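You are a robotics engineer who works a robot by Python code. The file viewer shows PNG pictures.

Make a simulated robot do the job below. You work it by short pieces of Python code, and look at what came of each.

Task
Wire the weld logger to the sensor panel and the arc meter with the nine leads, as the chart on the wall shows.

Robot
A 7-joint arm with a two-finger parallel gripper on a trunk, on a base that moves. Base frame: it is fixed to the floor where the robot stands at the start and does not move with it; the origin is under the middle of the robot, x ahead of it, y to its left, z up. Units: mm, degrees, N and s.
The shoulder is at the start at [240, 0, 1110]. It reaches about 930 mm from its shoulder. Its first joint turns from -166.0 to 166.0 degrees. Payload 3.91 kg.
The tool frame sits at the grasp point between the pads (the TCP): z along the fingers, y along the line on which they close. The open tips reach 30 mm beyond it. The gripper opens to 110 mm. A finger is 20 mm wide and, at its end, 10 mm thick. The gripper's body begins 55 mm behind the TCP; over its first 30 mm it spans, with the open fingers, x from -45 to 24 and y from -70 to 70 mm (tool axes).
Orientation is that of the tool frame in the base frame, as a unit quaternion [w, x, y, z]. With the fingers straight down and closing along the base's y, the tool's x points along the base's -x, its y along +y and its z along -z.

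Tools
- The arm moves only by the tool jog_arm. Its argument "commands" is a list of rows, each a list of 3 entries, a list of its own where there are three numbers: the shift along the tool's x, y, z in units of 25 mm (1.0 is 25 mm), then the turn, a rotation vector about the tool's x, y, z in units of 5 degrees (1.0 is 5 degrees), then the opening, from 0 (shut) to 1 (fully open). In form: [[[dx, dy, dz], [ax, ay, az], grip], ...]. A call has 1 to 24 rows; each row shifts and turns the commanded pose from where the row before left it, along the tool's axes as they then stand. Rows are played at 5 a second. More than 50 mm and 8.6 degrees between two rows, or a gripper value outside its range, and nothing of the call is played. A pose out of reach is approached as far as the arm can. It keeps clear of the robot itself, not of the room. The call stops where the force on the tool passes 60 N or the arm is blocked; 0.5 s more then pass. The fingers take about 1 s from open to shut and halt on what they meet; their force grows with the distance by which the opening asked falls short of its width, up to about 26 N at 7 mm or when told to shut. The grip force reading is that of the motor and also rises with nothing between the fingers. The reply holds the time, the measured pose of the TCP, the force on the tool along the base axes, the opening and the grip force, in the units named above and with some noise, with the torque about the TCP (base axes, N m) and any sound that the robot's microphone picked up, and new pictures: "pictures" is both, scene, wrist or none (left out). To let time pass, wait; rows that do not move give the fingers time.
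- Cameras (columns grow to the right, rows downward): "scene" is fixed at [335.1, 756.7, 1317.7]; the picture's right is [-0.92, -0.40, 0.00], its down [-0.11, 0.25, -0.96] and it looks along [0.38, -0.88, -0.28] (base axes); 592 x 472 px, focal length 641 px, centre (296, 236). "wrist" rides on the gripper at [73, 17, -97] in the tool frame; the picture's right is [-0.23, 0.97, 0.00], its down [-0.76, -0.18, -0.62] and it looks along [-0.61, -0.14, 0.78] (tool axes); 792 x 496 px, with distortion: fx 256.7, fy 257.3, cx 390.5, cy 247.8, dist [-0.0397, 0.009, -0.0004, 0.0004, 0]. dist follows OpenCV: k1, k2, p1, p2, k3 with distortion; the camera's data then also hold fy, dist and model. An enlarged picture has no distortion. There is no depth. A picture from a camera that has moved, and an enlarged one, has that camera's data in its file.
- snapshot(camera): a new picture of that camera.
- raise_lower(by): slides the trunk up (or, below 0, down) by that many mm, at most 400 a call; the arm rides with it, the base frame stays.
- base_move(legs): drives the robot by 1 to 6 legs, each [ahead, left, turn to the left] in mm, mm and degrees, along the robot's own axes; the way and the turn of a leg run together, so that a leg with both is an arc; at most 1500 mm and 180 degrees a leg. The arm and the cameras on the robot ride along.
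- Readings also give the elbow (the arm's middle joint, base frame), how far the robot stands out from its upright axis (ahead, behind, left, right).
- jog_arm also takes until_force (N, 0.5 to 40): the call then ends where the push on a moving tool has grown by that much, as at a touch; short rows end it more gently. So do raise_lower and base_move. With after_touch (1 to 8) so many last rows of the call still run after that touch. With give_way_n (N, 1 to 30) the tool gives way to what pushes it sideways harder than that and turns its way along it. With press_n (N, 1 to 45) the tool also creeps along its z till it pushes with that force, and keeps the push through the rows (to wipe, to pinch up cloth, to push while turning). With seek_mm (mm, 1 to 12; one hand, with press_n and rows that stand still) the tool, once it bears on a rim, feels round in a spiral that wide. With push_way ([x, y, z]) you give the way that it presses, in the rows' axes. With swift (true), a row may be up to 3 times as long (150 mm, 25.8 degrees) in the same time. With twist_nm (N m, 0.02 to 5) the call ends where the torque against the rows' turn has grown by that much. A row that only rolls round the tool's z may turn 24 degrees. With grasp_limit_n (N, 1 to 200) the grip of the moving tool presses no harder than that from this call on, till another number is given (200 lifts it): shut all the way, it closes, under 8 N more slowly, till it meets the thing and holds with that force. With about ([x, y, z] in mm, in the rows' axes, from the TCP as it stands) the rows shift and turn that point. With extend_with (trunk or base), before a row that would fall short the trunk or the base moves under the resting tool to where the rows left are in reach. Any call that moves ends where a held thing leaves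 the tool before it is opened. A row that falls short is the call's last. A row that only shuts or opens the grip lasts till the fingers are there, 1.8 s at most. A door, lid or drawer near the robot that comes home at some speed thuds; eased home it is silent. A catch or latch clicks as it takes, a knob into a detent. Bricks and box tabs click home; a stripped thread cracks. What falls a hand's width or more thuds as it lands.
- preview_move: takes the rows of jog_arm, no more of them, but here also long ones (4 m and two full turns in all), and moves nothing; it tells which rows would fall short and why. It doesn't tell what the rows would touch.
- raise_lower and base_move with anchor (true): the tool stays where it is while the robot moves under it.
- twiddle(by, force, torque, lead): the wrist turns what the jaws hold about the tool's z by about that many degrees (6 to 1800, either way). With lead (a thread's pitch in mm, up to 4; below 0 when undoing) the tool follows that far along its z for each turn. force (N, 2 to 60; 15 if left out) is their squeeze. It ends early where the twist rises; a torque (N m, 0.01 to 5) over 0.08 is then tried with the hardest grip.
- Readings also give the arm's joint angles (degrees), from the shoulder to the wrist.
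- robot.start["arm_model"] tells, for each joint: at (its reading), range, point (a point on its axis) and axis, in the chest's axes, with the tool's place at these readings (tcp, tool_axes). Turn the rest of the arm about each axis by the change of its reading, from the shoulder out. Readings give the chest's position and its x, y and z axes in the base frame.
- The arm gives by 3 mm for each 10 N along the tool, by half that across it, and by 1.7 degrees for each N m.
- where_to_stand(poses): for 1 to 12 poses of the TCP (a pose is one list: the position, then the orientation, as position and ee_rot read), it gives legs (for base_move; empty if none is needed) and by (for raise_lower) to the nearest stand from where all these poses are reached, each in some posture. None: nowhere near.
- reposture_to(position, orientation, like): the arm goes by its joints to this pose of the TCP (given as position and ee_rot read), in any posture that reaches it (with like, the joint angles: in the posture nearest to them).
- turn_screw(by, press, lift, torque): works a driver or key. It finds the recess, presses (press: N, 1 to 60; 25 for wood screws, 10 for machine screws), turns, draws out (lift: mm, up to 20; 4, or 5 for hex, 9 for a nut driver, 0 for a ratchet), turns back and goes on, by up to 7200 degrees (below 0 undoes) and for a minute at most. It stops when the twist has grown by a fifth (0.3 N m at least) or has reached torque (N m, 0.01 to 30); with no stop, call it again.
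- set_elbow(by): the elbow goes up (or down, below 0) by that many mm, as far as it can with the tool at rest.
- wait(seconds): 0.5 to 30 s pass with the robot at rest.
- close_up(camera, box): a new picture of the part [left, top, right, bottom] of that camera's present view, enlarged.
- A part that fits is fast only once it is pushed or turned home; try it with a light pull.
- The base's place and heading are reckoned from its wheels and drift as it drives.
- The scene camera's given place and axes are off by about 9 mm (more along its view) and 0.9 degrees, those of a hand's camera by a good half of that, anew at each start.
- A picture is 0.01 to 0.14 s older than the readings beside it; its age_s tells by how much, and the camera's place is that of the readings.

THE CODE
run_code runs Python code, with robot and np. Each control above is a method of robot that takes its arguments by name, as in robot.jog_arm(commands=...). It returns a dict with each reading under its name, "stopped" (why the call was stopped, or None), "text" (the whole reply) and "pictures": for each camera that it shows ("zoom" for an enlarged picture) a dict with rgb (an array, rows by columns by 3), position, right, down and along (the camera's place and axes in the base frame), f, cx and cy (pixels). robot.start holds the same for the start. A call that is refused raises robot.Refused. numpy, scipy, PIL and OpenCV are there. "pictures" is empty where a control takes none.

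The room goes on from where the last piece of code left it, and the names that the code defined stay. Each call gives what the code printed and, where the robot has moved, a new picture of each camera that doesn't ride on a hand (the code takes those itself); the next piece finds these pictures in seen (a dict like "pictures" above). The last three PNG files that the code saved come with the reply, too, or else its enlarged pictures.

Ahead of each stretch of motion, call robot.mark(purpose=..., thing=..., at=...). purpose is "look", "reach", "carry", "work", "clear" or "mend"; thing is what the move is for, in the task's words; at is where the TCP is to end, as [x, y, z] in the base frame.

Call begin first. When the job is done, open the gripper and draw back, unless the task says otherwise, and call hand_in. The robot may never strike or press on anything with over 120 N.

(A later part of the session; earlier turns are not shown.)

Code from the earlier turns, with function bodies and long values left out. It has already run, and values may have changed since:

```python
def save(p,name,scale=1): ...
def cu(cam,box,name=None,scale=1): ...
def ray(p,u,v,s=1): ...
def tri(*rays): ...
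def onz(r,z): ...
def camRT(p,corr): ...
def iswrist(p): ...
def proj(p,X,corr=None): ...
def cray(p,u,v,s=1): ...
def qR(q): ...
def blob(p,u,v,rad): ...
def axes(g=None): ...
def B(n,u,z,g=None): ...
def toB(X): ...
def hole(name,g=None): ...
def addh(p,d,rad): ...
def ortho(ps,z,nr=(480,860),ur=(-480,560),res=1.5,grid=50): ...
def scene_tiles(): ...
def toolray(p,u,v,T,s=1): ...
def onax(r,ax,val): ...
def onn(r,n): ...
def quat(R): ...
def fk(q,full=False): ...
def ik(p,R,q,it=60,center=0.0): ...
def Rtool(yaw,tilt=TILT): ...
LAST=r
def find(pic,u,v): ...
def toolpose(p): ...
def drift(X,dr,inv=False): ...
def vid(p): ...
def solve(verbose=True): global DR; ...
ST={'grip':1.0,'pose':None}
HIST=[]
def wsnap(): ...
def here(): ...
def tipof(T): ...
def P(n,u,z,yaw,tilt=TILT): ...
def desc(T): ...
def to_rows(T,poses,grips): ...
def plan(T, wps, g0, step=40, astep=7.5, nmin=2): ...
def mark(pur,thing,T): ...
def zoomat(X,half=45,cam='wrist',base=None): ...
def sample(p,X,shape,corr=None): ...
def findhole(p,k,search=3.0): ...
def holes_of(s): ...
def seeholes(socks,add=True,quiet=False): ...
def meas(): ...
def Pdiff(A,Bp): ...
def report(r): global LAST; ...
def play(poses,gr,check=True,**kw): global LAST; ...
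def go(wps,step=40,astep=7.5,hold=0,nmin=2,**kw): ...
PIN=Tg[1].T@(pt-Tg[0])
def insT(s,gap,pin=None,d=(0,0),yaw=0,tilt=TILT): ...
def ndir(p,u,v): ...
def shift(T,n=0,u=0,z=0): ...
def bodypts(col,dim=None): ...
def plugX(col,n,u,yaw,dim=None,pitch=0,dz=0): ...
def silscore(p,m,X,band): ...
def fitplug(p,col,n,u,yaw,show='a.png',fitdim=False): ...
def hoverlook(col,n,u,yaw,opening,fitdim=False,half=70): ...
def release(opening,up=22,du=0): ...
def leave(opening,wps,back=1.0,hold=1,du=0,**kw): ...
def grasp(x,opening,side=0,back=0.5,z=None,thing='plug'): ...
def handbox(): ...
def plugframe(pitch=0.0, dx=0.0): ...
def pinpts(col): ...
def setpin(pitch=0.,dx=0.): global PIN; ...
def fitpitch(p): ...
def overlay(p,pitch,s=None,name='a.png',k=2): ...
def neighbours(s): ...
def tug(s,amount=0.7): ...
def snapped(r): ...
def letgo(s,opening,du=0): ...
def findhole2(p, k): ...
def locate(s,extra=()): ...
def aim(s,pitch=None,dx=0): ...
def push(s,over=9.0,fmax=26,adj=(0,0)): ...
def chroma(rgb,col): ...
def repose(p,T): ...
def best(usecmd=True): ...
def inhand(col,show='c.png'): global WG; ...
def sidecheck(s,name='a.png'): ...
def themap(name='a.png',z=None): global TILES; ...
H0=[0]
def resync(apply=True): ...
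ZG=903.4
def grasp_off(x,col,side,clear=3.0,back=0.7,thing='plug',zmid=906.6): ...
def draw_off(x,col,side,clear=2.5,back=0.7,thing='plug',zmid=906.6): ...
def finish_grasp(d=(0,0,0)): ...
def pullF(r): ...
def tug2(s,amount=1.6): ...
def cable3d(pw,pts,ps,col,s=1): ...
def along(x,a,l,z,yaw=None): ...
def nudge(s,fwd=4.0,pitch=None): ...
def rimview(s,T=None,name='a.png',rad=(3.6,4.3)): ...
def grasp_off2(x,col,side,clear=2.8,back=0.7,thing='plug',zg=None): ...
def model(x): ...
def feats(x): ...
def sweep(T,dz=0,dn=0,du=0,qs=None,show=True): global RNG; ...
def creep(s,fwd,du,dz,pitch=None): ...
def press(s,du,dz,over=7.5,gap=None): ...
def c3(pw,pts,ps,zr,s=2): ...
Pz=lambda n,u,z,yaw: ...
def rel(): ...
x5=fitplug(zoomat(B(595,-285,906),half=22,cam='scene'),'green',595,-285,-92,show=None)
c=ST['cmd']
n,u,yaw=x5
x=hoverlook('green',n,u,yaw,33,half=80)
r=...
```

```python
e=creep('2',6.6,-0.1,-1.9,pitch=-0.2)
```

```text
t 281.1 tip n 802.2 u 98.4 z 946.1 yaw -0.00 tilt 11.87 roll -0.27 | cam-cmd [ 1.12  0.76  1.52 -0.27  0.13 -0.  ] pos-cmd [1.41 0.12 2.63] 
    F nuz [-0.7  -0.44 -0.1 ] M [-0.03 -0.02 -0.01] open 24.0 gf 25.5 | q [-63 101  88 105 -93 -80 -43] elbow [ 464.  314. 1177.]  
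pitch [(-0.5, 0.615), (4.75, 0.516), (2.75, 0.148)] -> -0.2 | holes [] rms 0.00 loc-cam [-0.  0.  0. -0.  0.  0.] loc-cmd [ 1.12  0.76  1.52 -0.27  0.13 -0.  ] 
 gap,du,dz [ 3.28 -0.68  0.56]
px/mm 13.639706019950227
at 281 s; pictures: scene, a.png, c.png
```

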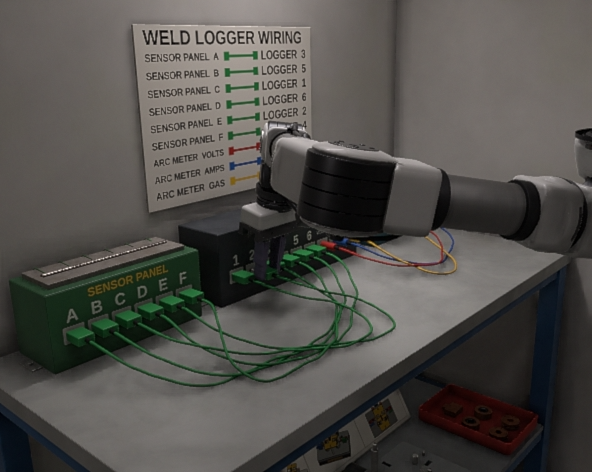

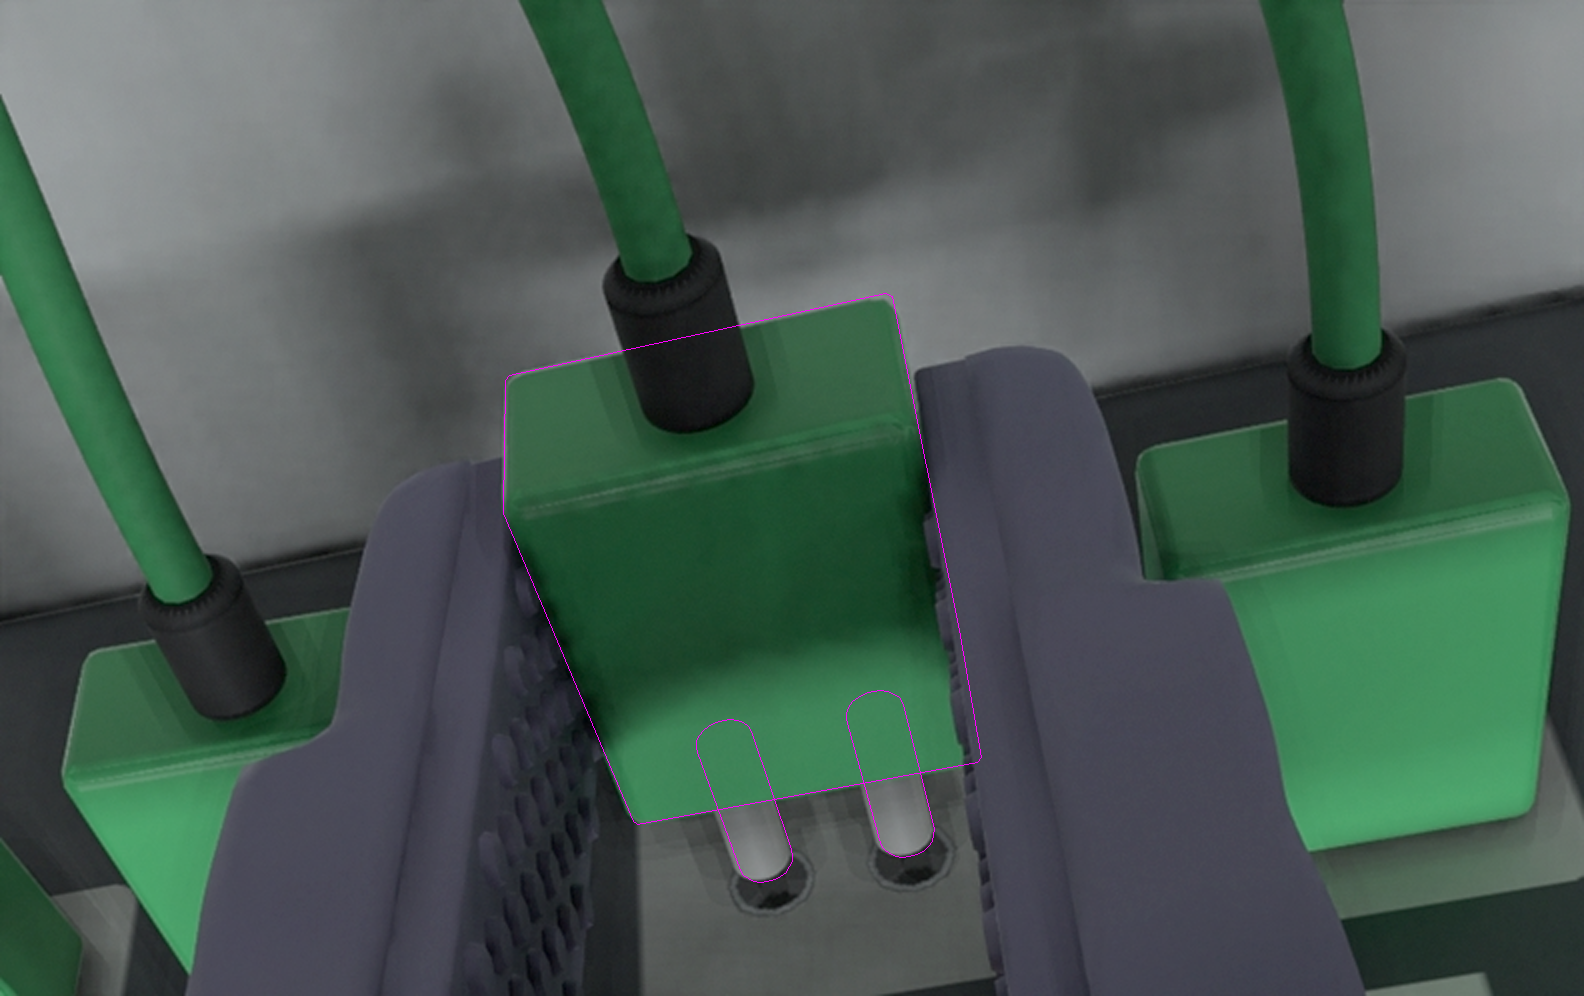

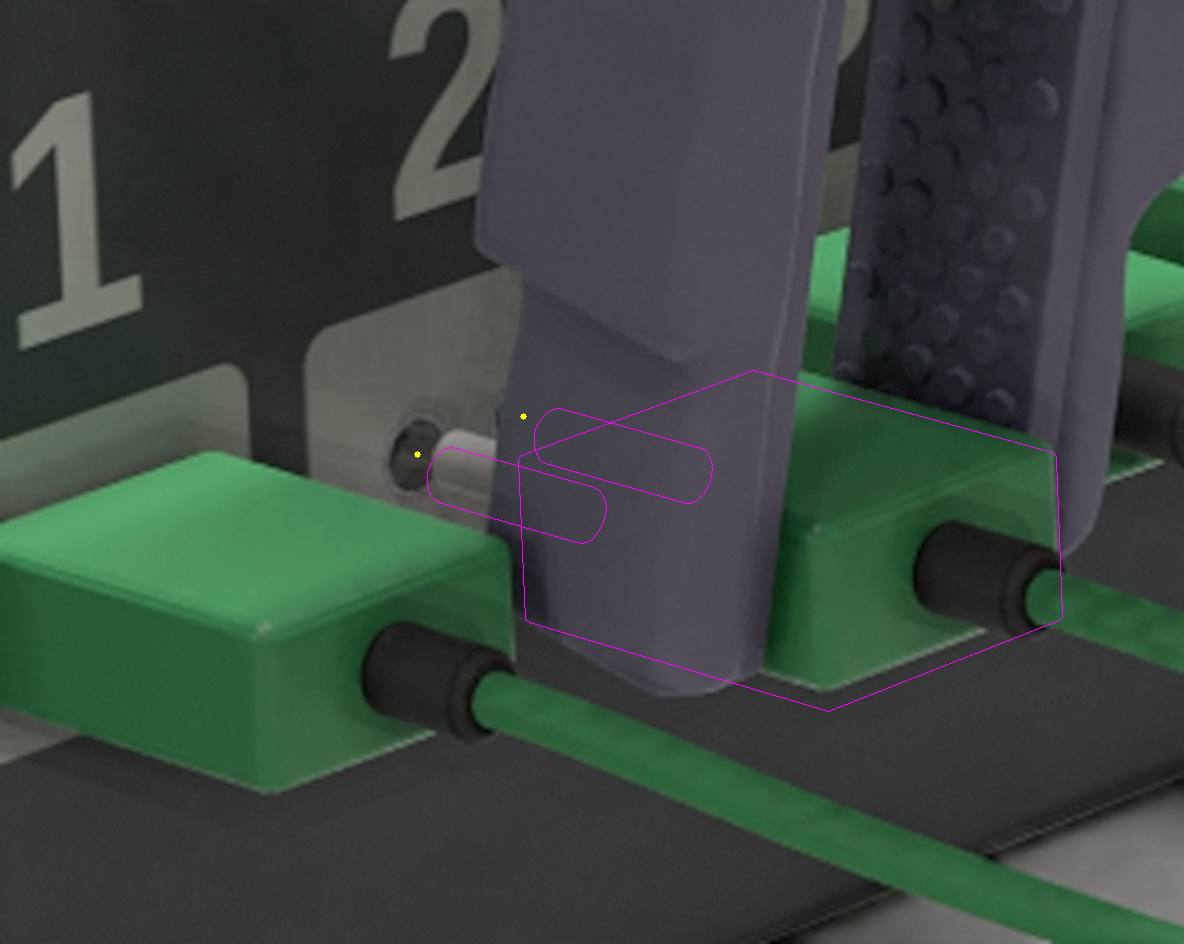

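```python
r=press('2',0.3,-0.3,gap=2.8)
if snapped(r): r=tug2('2')
save(handbox(),'a.png',1.5)
```

```text
t 281.9 tip n 807.0 u 97.3 z 943.6 yaw 0.02 tilt 11.58 roll -0.12 | cam-cmd [-0.49 -0.72 -0.72 -0.12  0.42  0.02] pos-cmd [-0.48 -1.5  -0.52] 
    F nuz [-5.79  0.31 -0.6 ] M [-0.03  0.18  0.03] open 24.0 gf 25.7 | q [-62 101  89 104 -94 -79 -43] elbow [ 467.  310. 1179.]  
t 283.3 tip n 810.7 u 95.9 z 944.2 yaw -0.20 tilt 9.92 roll -0.13 | cam-cmd [-15.7   -2.09  -0.08  -0.13   2.08  -0.2 ] pos-cmd [-16.56  -1.61  -0.89] 
    F nuz [-0.09 -0.03 -0.7 ] M [ 0.   -0.01  0.01] open 24.0 gf 26.1 | q [-61 101  89 102 -94 -81 -41] elbow [ 476.  308. 1178.] stopped in row 5: the force on the tool changed by as much as was asked; the commanded pose now lies on the row's line, as far along as the tool got ["stopped in row 5: the force on the tool changed by as much as was asked; the commanded pose now lies on the row's line, as far along as the tool got"]
pin depth 4.9
at 283 s; pictures: scene, a.png
```

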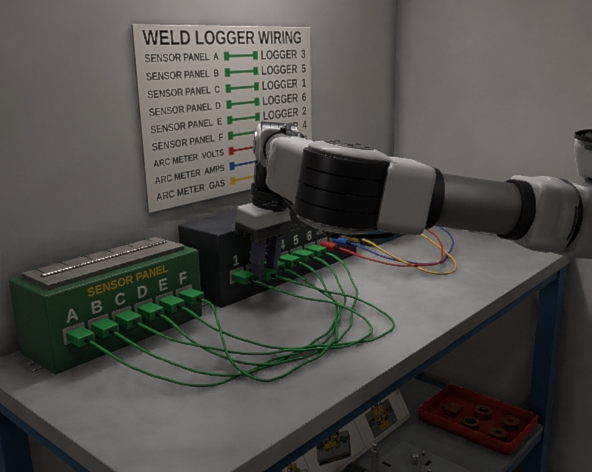

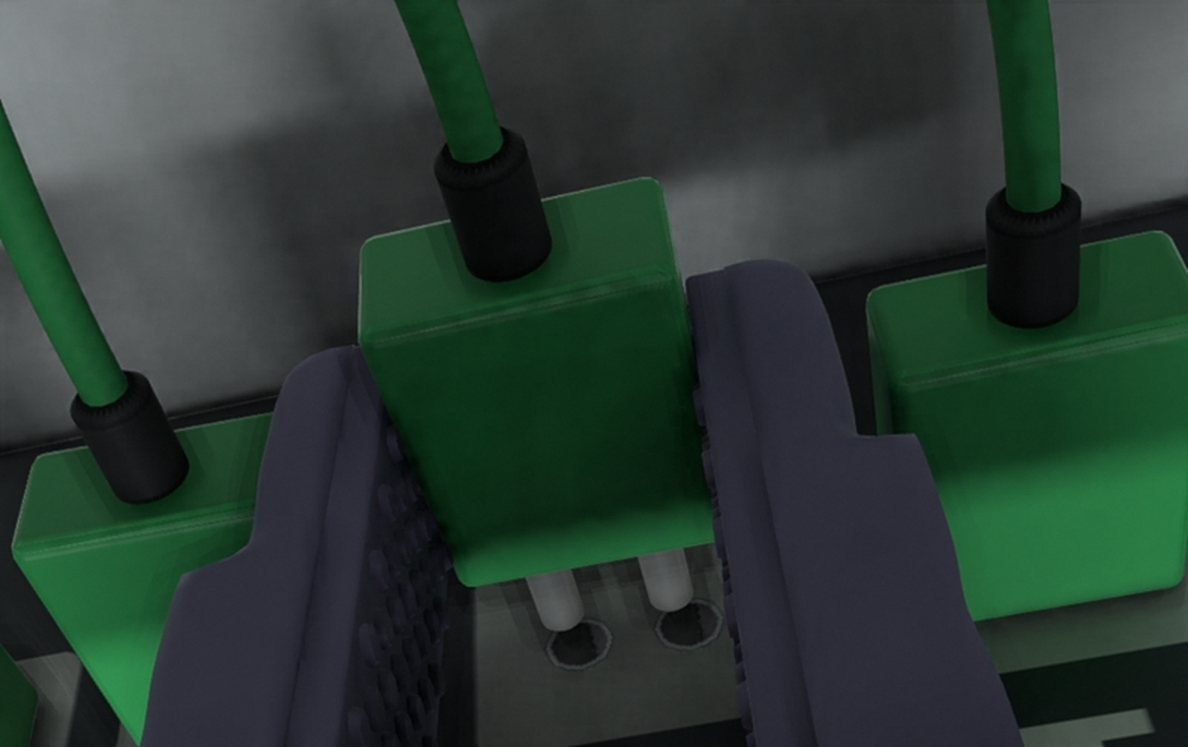

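```python
T0=meas();ST['loc']=T0;pw0=handbox();overlay(pw0,ST['pitch'],name='a.png');sidecheck('2','c.png');ps0=zoomat(hole('2')-axes()[0]*12,half=20,cam='scene')
pp=repose(pw0,T0)
for h in holes_of('2'): print(h,proj(pp,hole(h))*2,proj(ps0,hole(h))*2)
```

```text
px/mm 13.639706019950227
2l [925.88 834.41] [417.42 454.52]
2r [779.64 860.71] [523.65 416.42]
at 283 s; pictures: a.png, c.png
```

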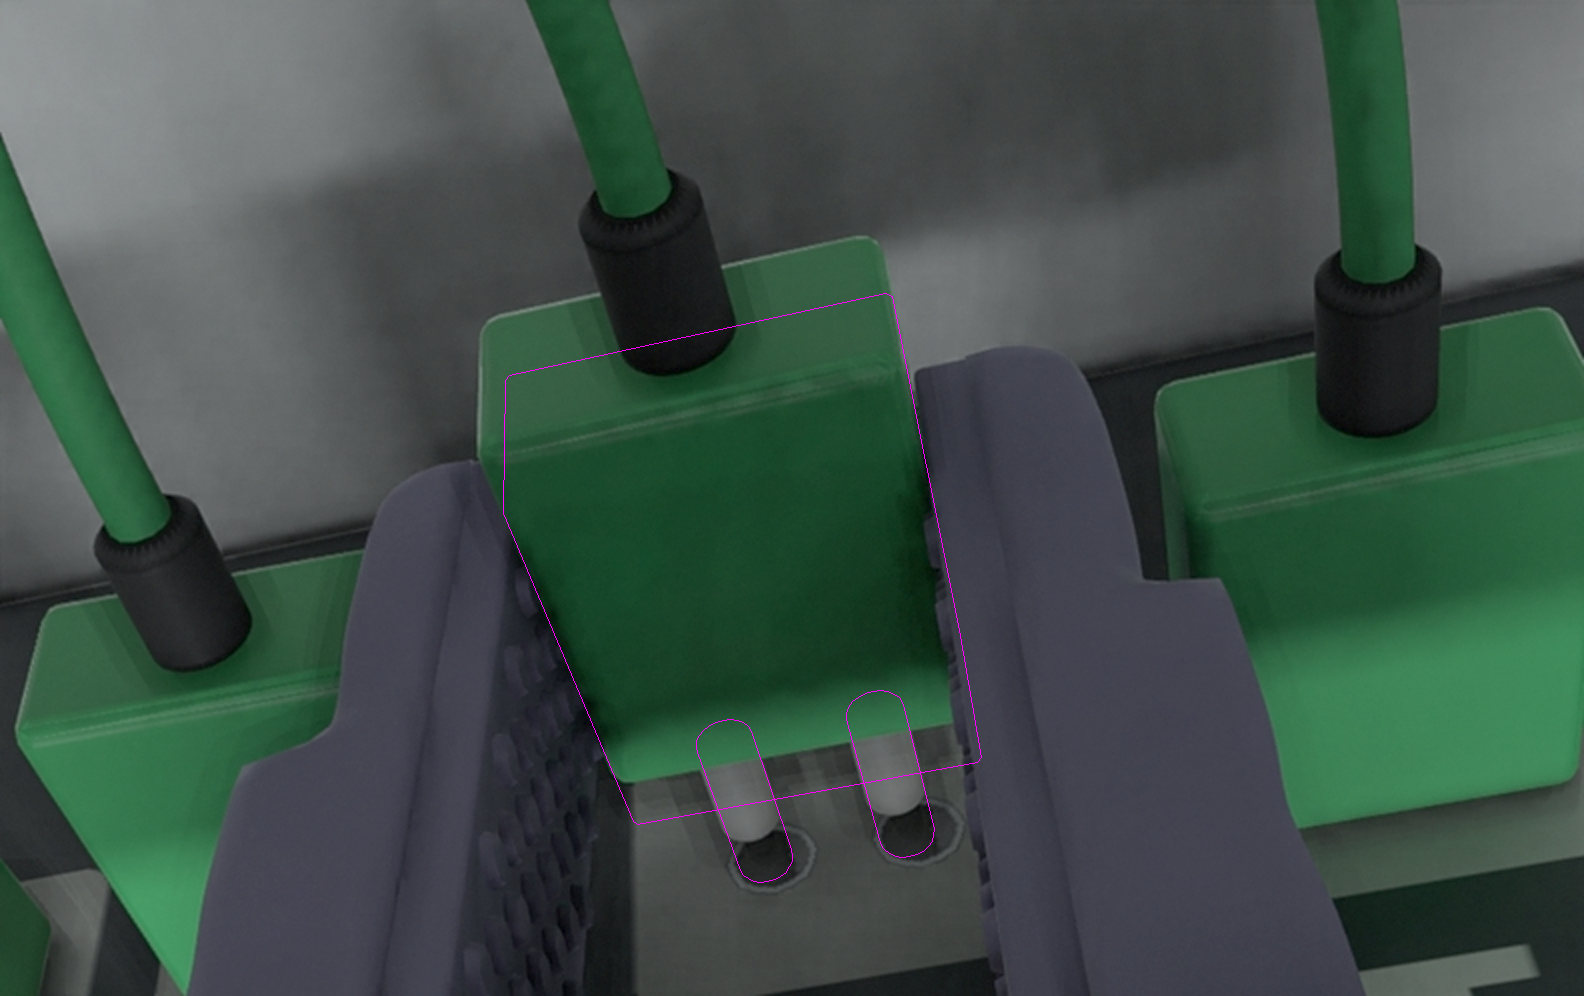

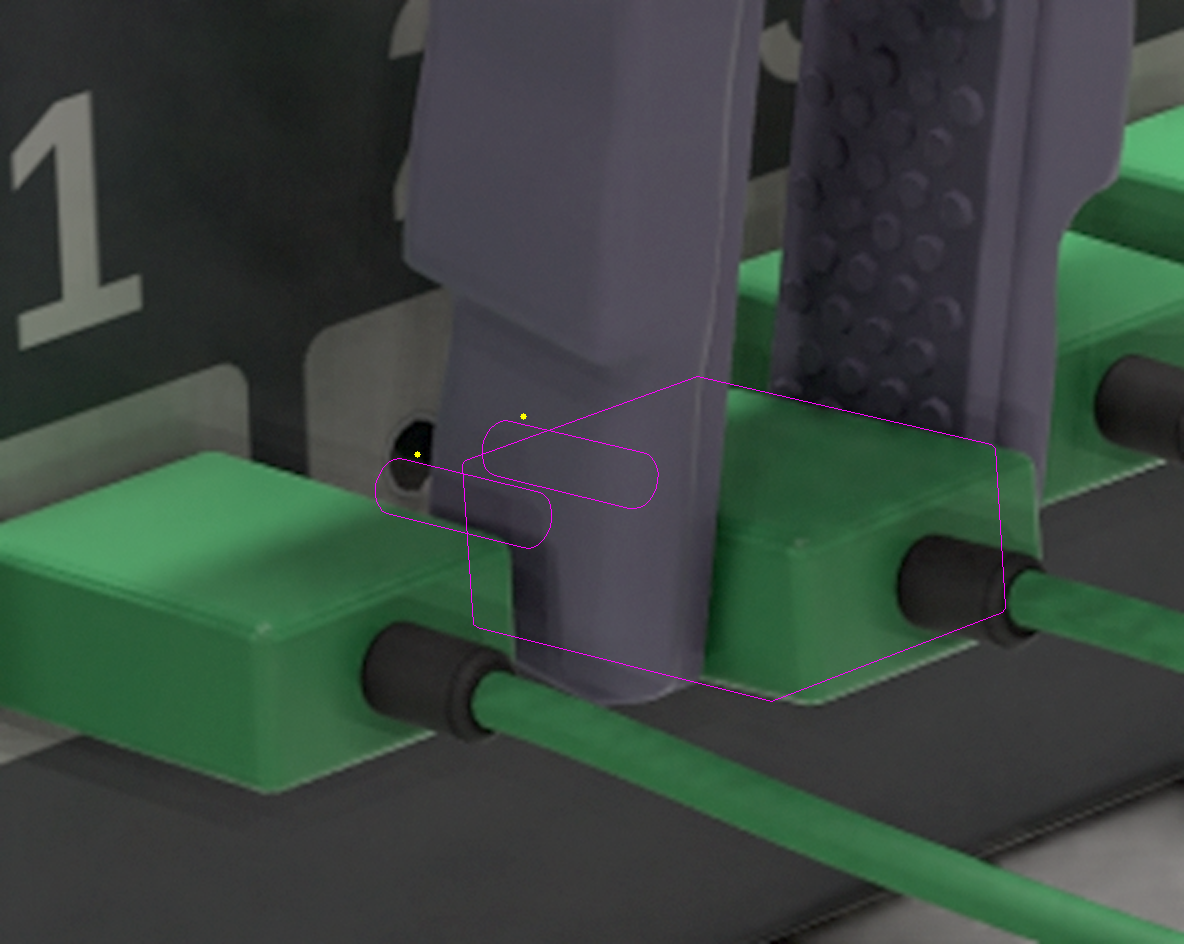

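```python
c0_,R0_=plugframe(0.);ST['plugc']=ST['plugc']+R0_[:,0]*-5.1;setpin(-0.3)
ST['cmd']=meas();HIST[-1]['cmd']=ST['cmd'];H0[0]=len(HIST)-1
tg=insT('2',2.2,d=(-0.3,0.2));mid=insT('2',2.6,d=(-1,-1.6),tilt=11);mark('mend',ST['thing']+' to logger 2',tg)
r=play([mid,tg,tg],[0]*3)
e=aim('2',-0.3);sidecheck('2','c.png')
```

```text
t 284.3 tip n 808.4 u 100.5 z 945.9 yaw -0.18 tilt 11.88 roll 0.05 | cam-cmd [ 0.03  3.01 -1.04  0.05  0.12 -0.18] pos-cmd [ 0.51  2.34 -2.04] 
    F nuz [ 0.06  0.13 -0.3 ] M [-0.03  0.   -0.01] open 24.0 gf 25.7 | q [-62 101  89 104 -93 -80 -42] elbow [ 465.  312. 1179.]  
pitch [(-0.25, 0.513), (5.0, 0.202), (5.5, 0.201)] -> -0.3 | holes [] rms 0.00 loc-cam [ 0.  0. -0.  0.  0.  0.] loc-cmd [ 0.03  3.01 -1.04  0.05  0.12 -0.18] 
 gap,du,dz [ 2.16 -2.62  0.89]
px/mm 13.639706019950227
at 284 s; pictures: scene, a.png, c.png
```

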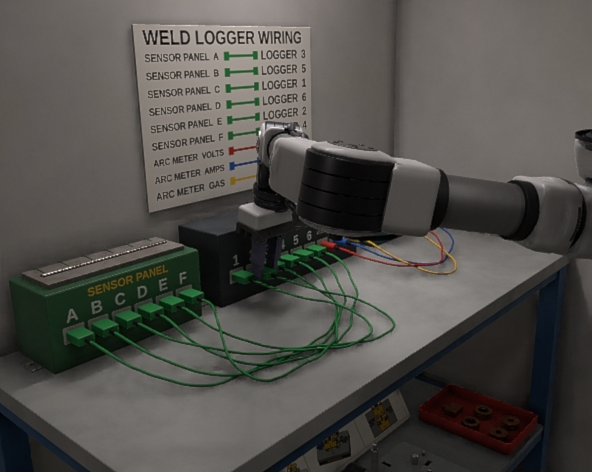

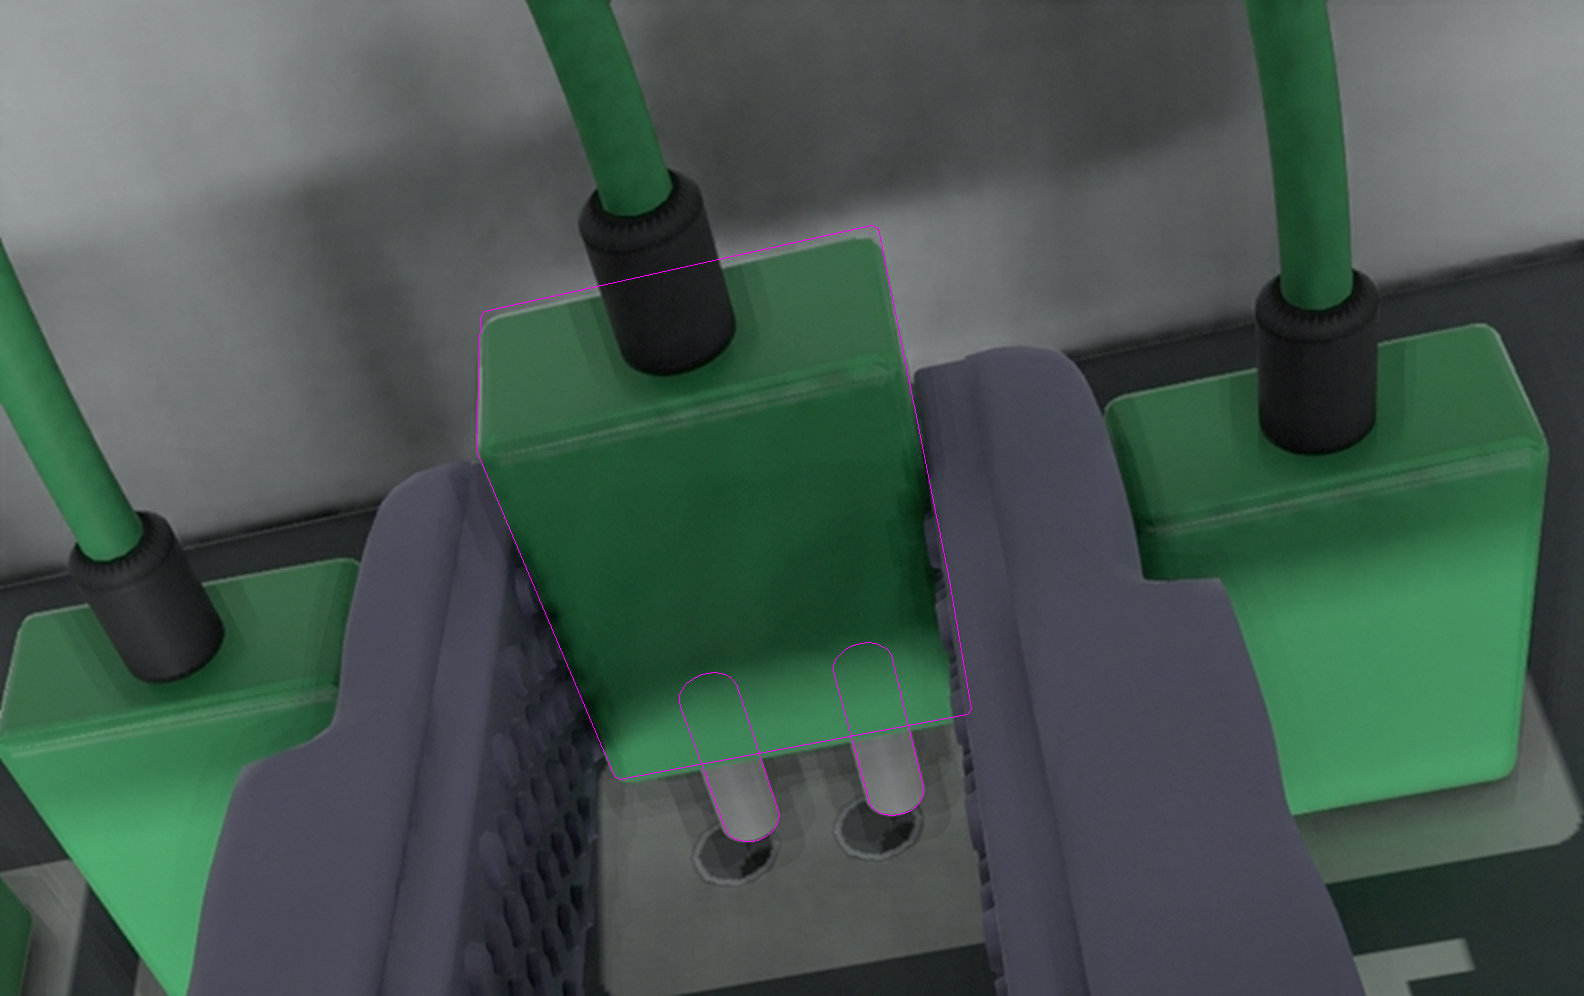

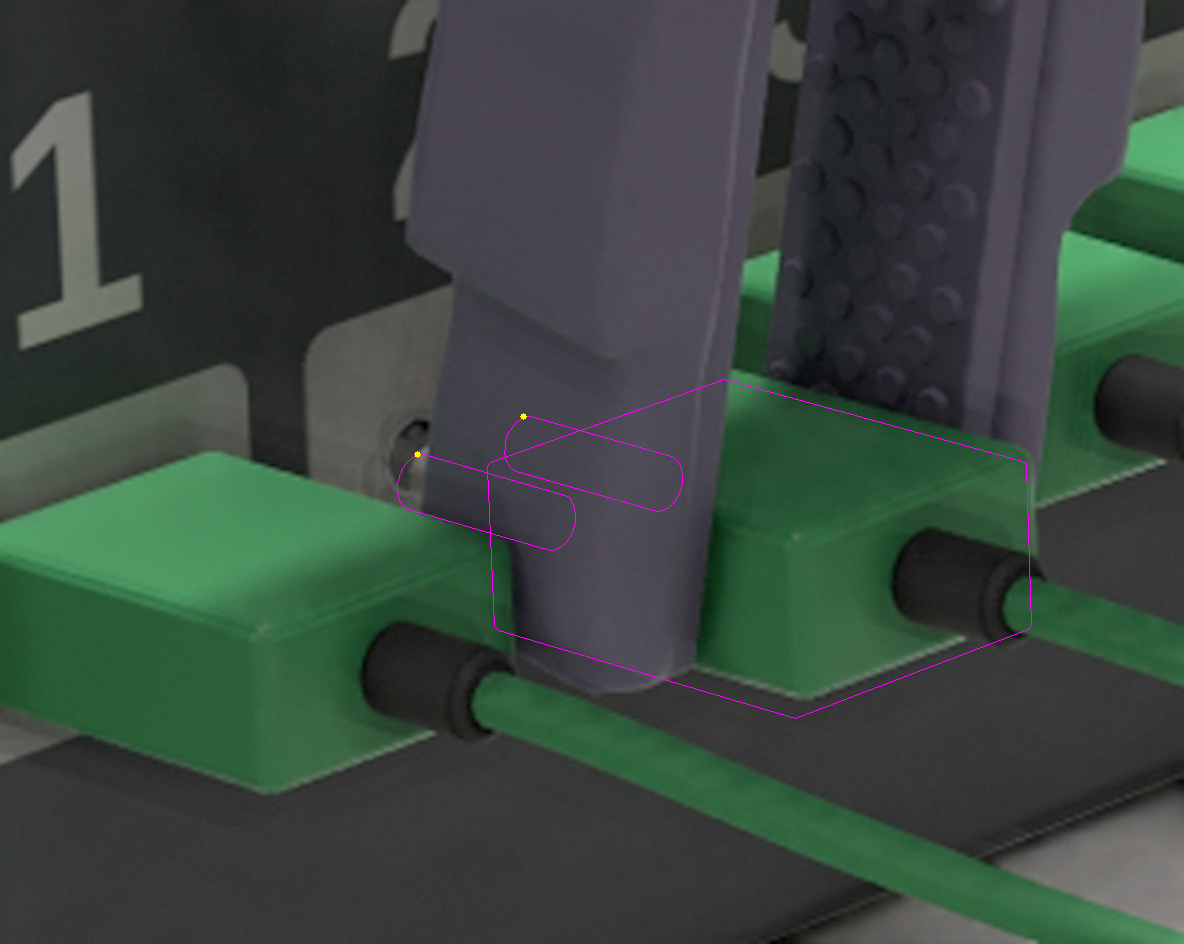

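```python
t=shift(ST['cmd'],n=0.8,u=-1.4,z=0.3);mark('mend',ST['thing']+' to logger 2',t);r=play([t,t],[0,0]);e=aim('2',-0.8);sidecheck('2','c.png')
```

```text
t 284.9 tip n 809.1 u 96.0 z 945.9 yaw -0.16 tilt 11.79 roll 0.01 | cam-cmd [-0.09 -0.09 -1.28  0.01  0.21 -0.16] pos-cmd [ 1.35  0.81 -1.15] 
    F nuz [ 0.34 -1.04 -0.3 ] M [-0.02  0.03 -0.01] open 24.0 gf 26.3 | q [-62 101  89 104 -93 -80 -42] elbow [ 470.  311. 1178.]  
pitch [(0.0, 0.843), (4.0, 0.334), (-7.5, 0.032)] -> -0.8 | holes [] rms 0.00 loc-cam [-0.  0. -0.  0.  0.  0.] loc-cmd [-0.09 -0.09 -1.28  0.01  0.21 -0.16] 
 gap,du,dz [1.5  1.86 1.15]
px/mm 13.639706019950227
at 285 s; pictures: scene, a.png, c.png
```

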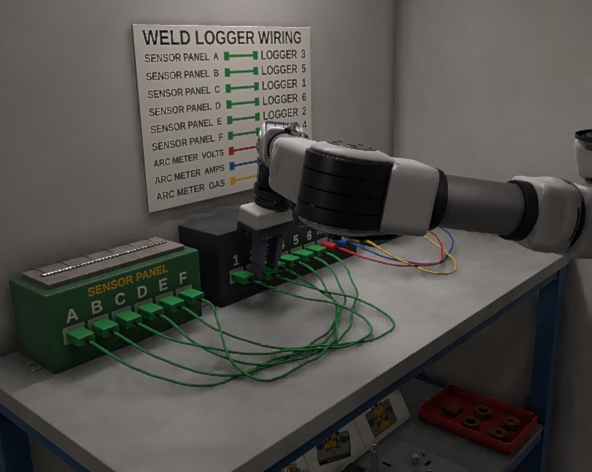

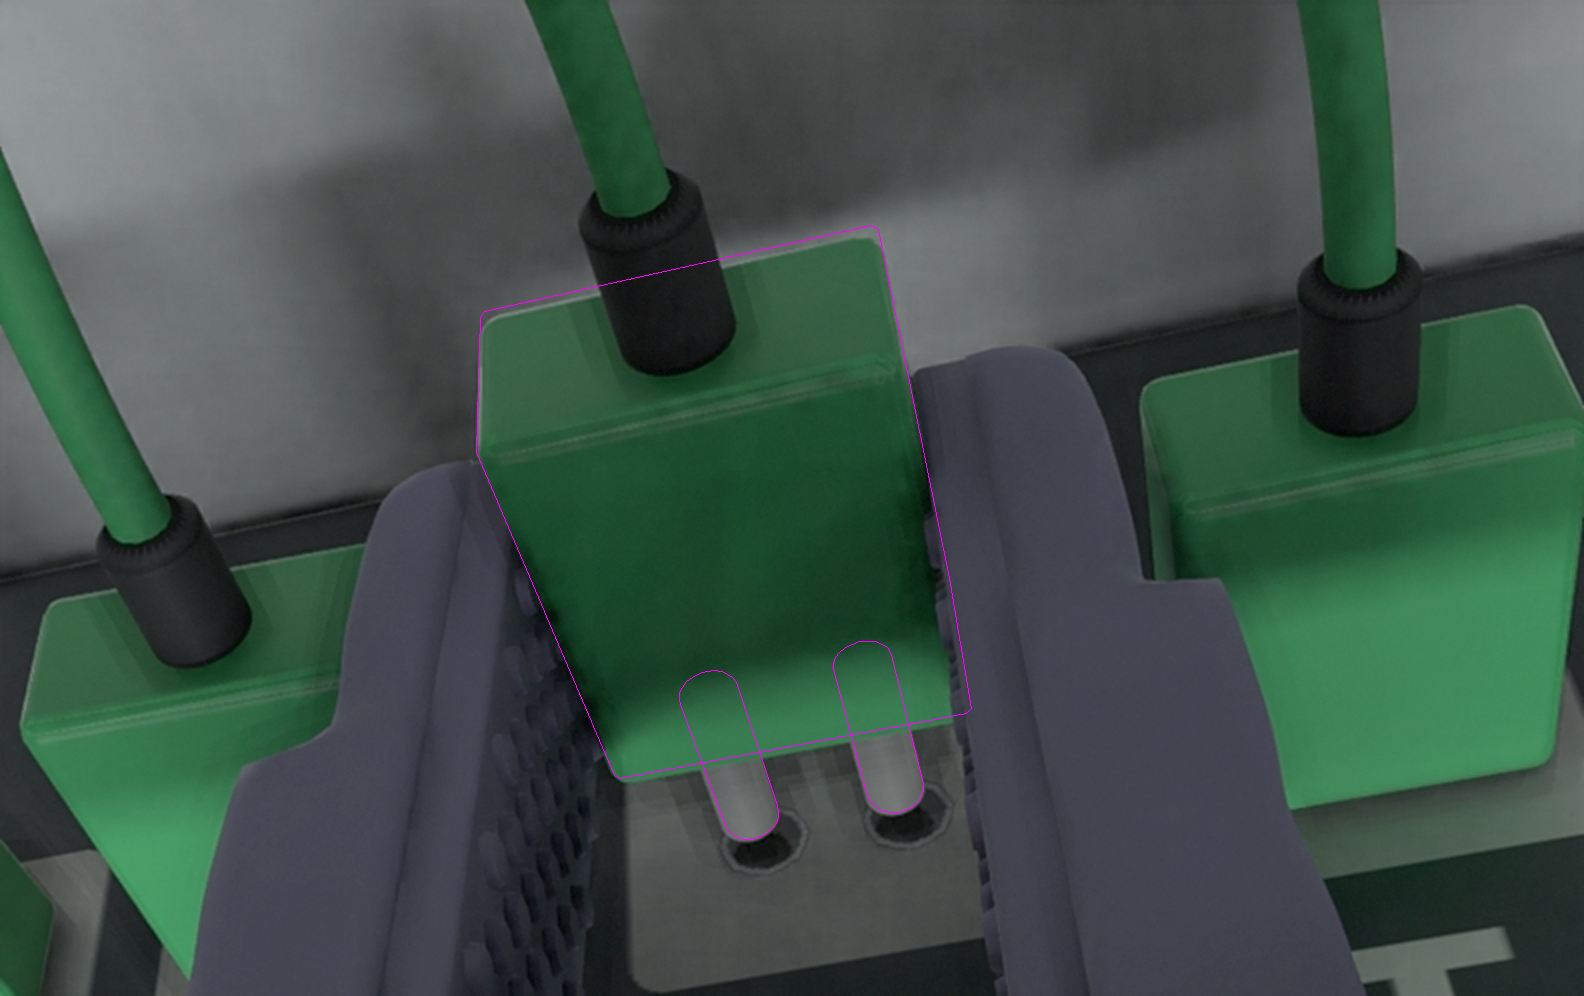

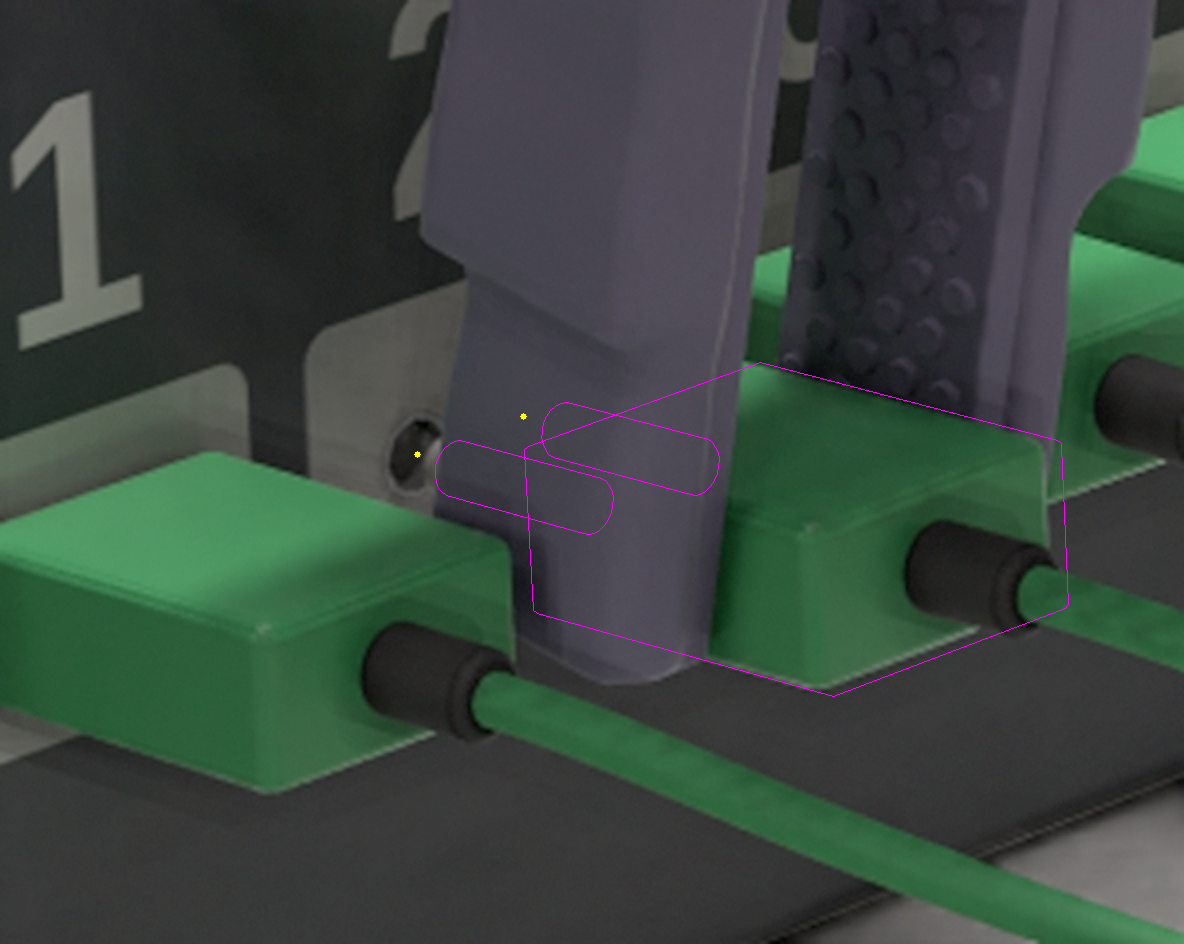

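```python
c=shift(ST['cmd'],u=0.6,z=0.6);mark('work','press '+ST['thing']+' home in logger 2',shift(c,n=16))
r=play([shift(c,n=.5),shift(c,n=3),shift(c,n=5.2),shift(c,n=5.2)],[0]*4);save(handbox(),'a.png',1.5)
```

```text
t 285.9 tip n 813.6 u 97.0 z 946.6 yaw -0.08 tilt 11.65 roll 0.08 | cam-cmd [-0.81  0.3  -1.23  0.08  0.35 -0.08] pos-cmd [-0.62  1.71 -0.77] 
    F nuz [-1.04  1.24 -2.3 ] M [0.04 0.08 0.03] open 24.0 gf 26.3 | q [-61 101  89 102 -93 -80 -42] elbow [ 472.  307. 1178.]
at 286 s; pictures: scene, a.png
```

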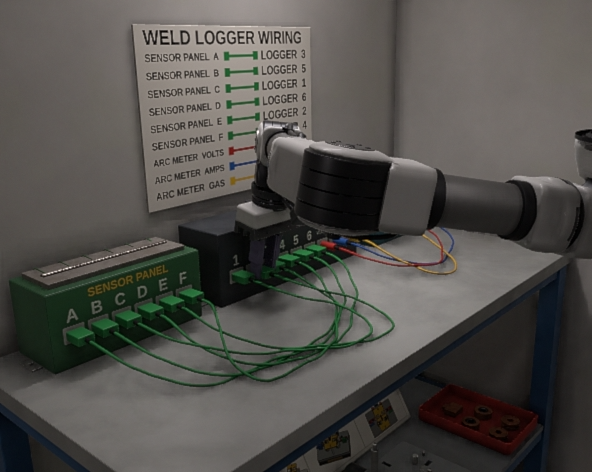

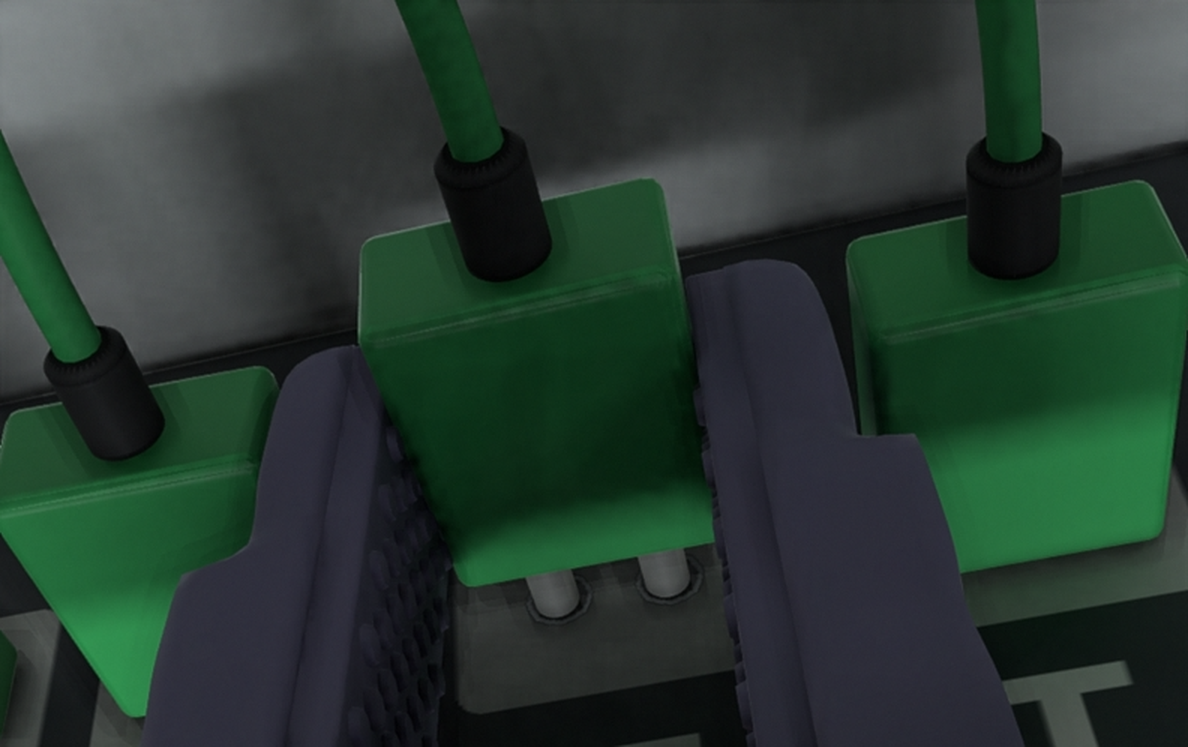

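```python
c=shift(ST['cmd'],z=-0.3);r=play([shift(c,n=a) for a in (3,7,11,15,18,18)],[0]*6,until_force=30)
T=meas();print('depth',toB(T[0]+T[1]@PIN)[0]-toB(hole('2'))[0])
if snapped(r): r=tug2('2')
save(handbox(),'a.png',1.5)
```

```text
t 287.3 tip n 826.3 u 98.1 z 947.7 yaw 0.14 tilt 10.68 roll 0.16 | cam-cmd [-6.05  1.4   0.22  0.16  1.32  0.15] pos-cmd [-7.45 -0.35 -1.47] 
    F nuz [-21.17   3.25  -1.7 ] M [0.03 0.35 0.07] open 24.0 gf 26.6 | q [-59 101  90  99 -94 -81 -40] elbow [ 484.  303. 1178.]  ['heard: snap']
depth 15.08475836932007
t 288.2 tip n 824.1 u 97.5 z 947.6 yaw -0.08 tilt 11.88 roll 0.06 | cam-cmd [ 0.31  0.81  0.07  0.06  0.12 -0.08] pos-cmd [ 1.27 -0.33 -1.84] 
    F nuz [ 4.75  2.19 -2.5 ] M [ 0.02 -0.07  0.06] open 24.0 gf 26.4 | q [-60 101  89 100 -92 -80 -41] elbow [ 478.  302. 1177.]  ['mean force: [3.83, 0.91, -2.2]']
moved back 1.1
PULL 3.4
at 288 s; pictures: scene, a.png
```

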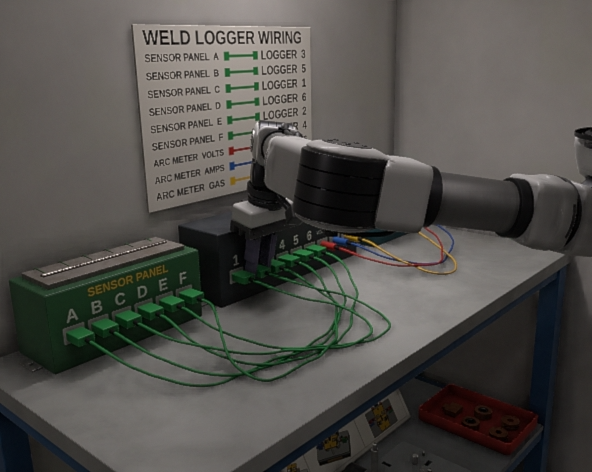

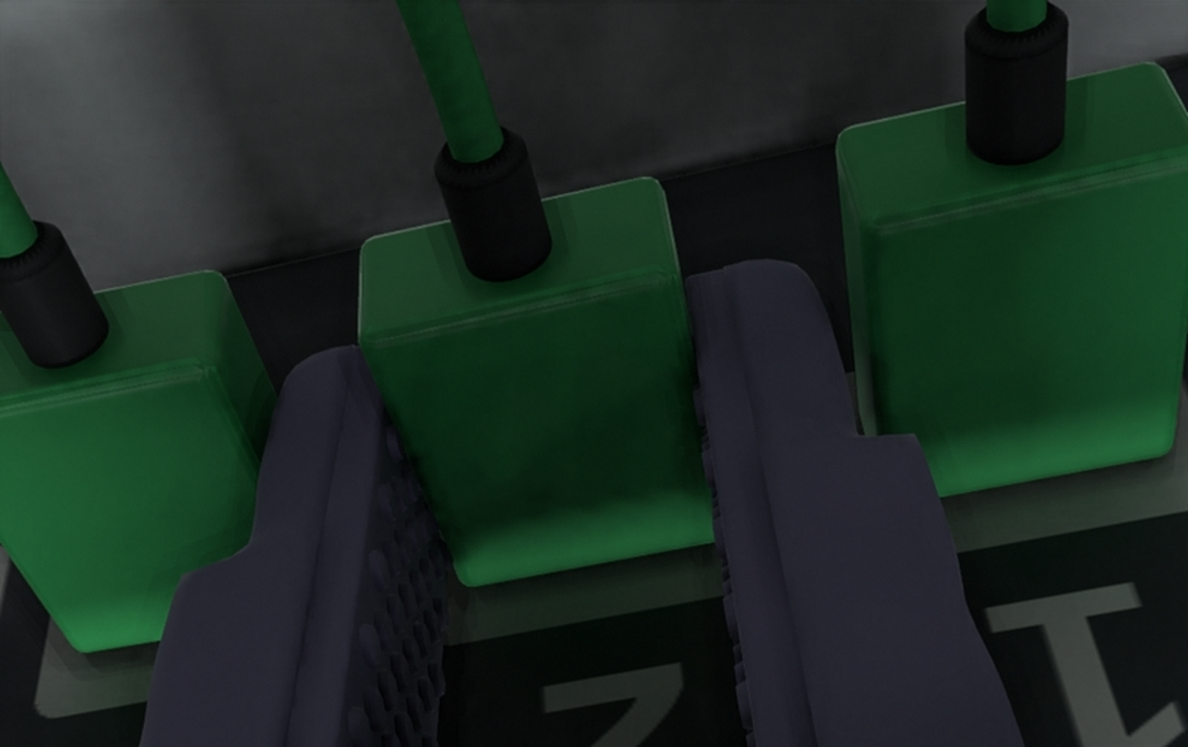

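```python
letgo('2',28,du=0.3)
c=ST['cmd'];tg=P(660,40,1110,0);mark('clear','green lead from E, right plug',tg)
r=go([(shift(c,n=-6,z=29),28),(P(770,85,1035,0),55),(tg,100)],hold=1,step=42)
save(wsnap(),'a.png',2)
save(cu('scene',[45,270,225,365]),'b.png',2.5);save(cu('scene',[215,195,455,315]),'c.png',2.5)
```

```text
t 289.1 tip n 822.7 u 97.1 z 947.9 yaw 0.02 tilt 12.05 roll 0.17 | cam-cmd [-2.09  0.12  0.42  0.17 -0.05  0.02] pos-cmd [-0.25  1.61 -0.04] 
    F nuz [-0.06 -0.13 -0.3 ] M [0.01 0.   0.01] open 27.9 gf 0.1 | q [-60 101  89 101 -92 -80 -41] elbow [ 476.  304. 1178.]  
t 291.0 tip n 659.3 u 40.5 z 1113.1 yaw 0.09 tilt 11.76 roll 0.06 | cam-cmd [-0.68  0.52  3.05  0.06  0.24  0.09] pos-cmd [-0.69  1.45  2.44] 
    F nuz [-0.7  -0.44  0.5 ] M [-0.01  0.01  0.01] open 100.4 gf 0.0 | q [ -73  112   62  122 -114  -93  -56] elbow [ 397.  319. 1263.]
at 291 s; pictures: scene, a.png, b.png, c.png
```

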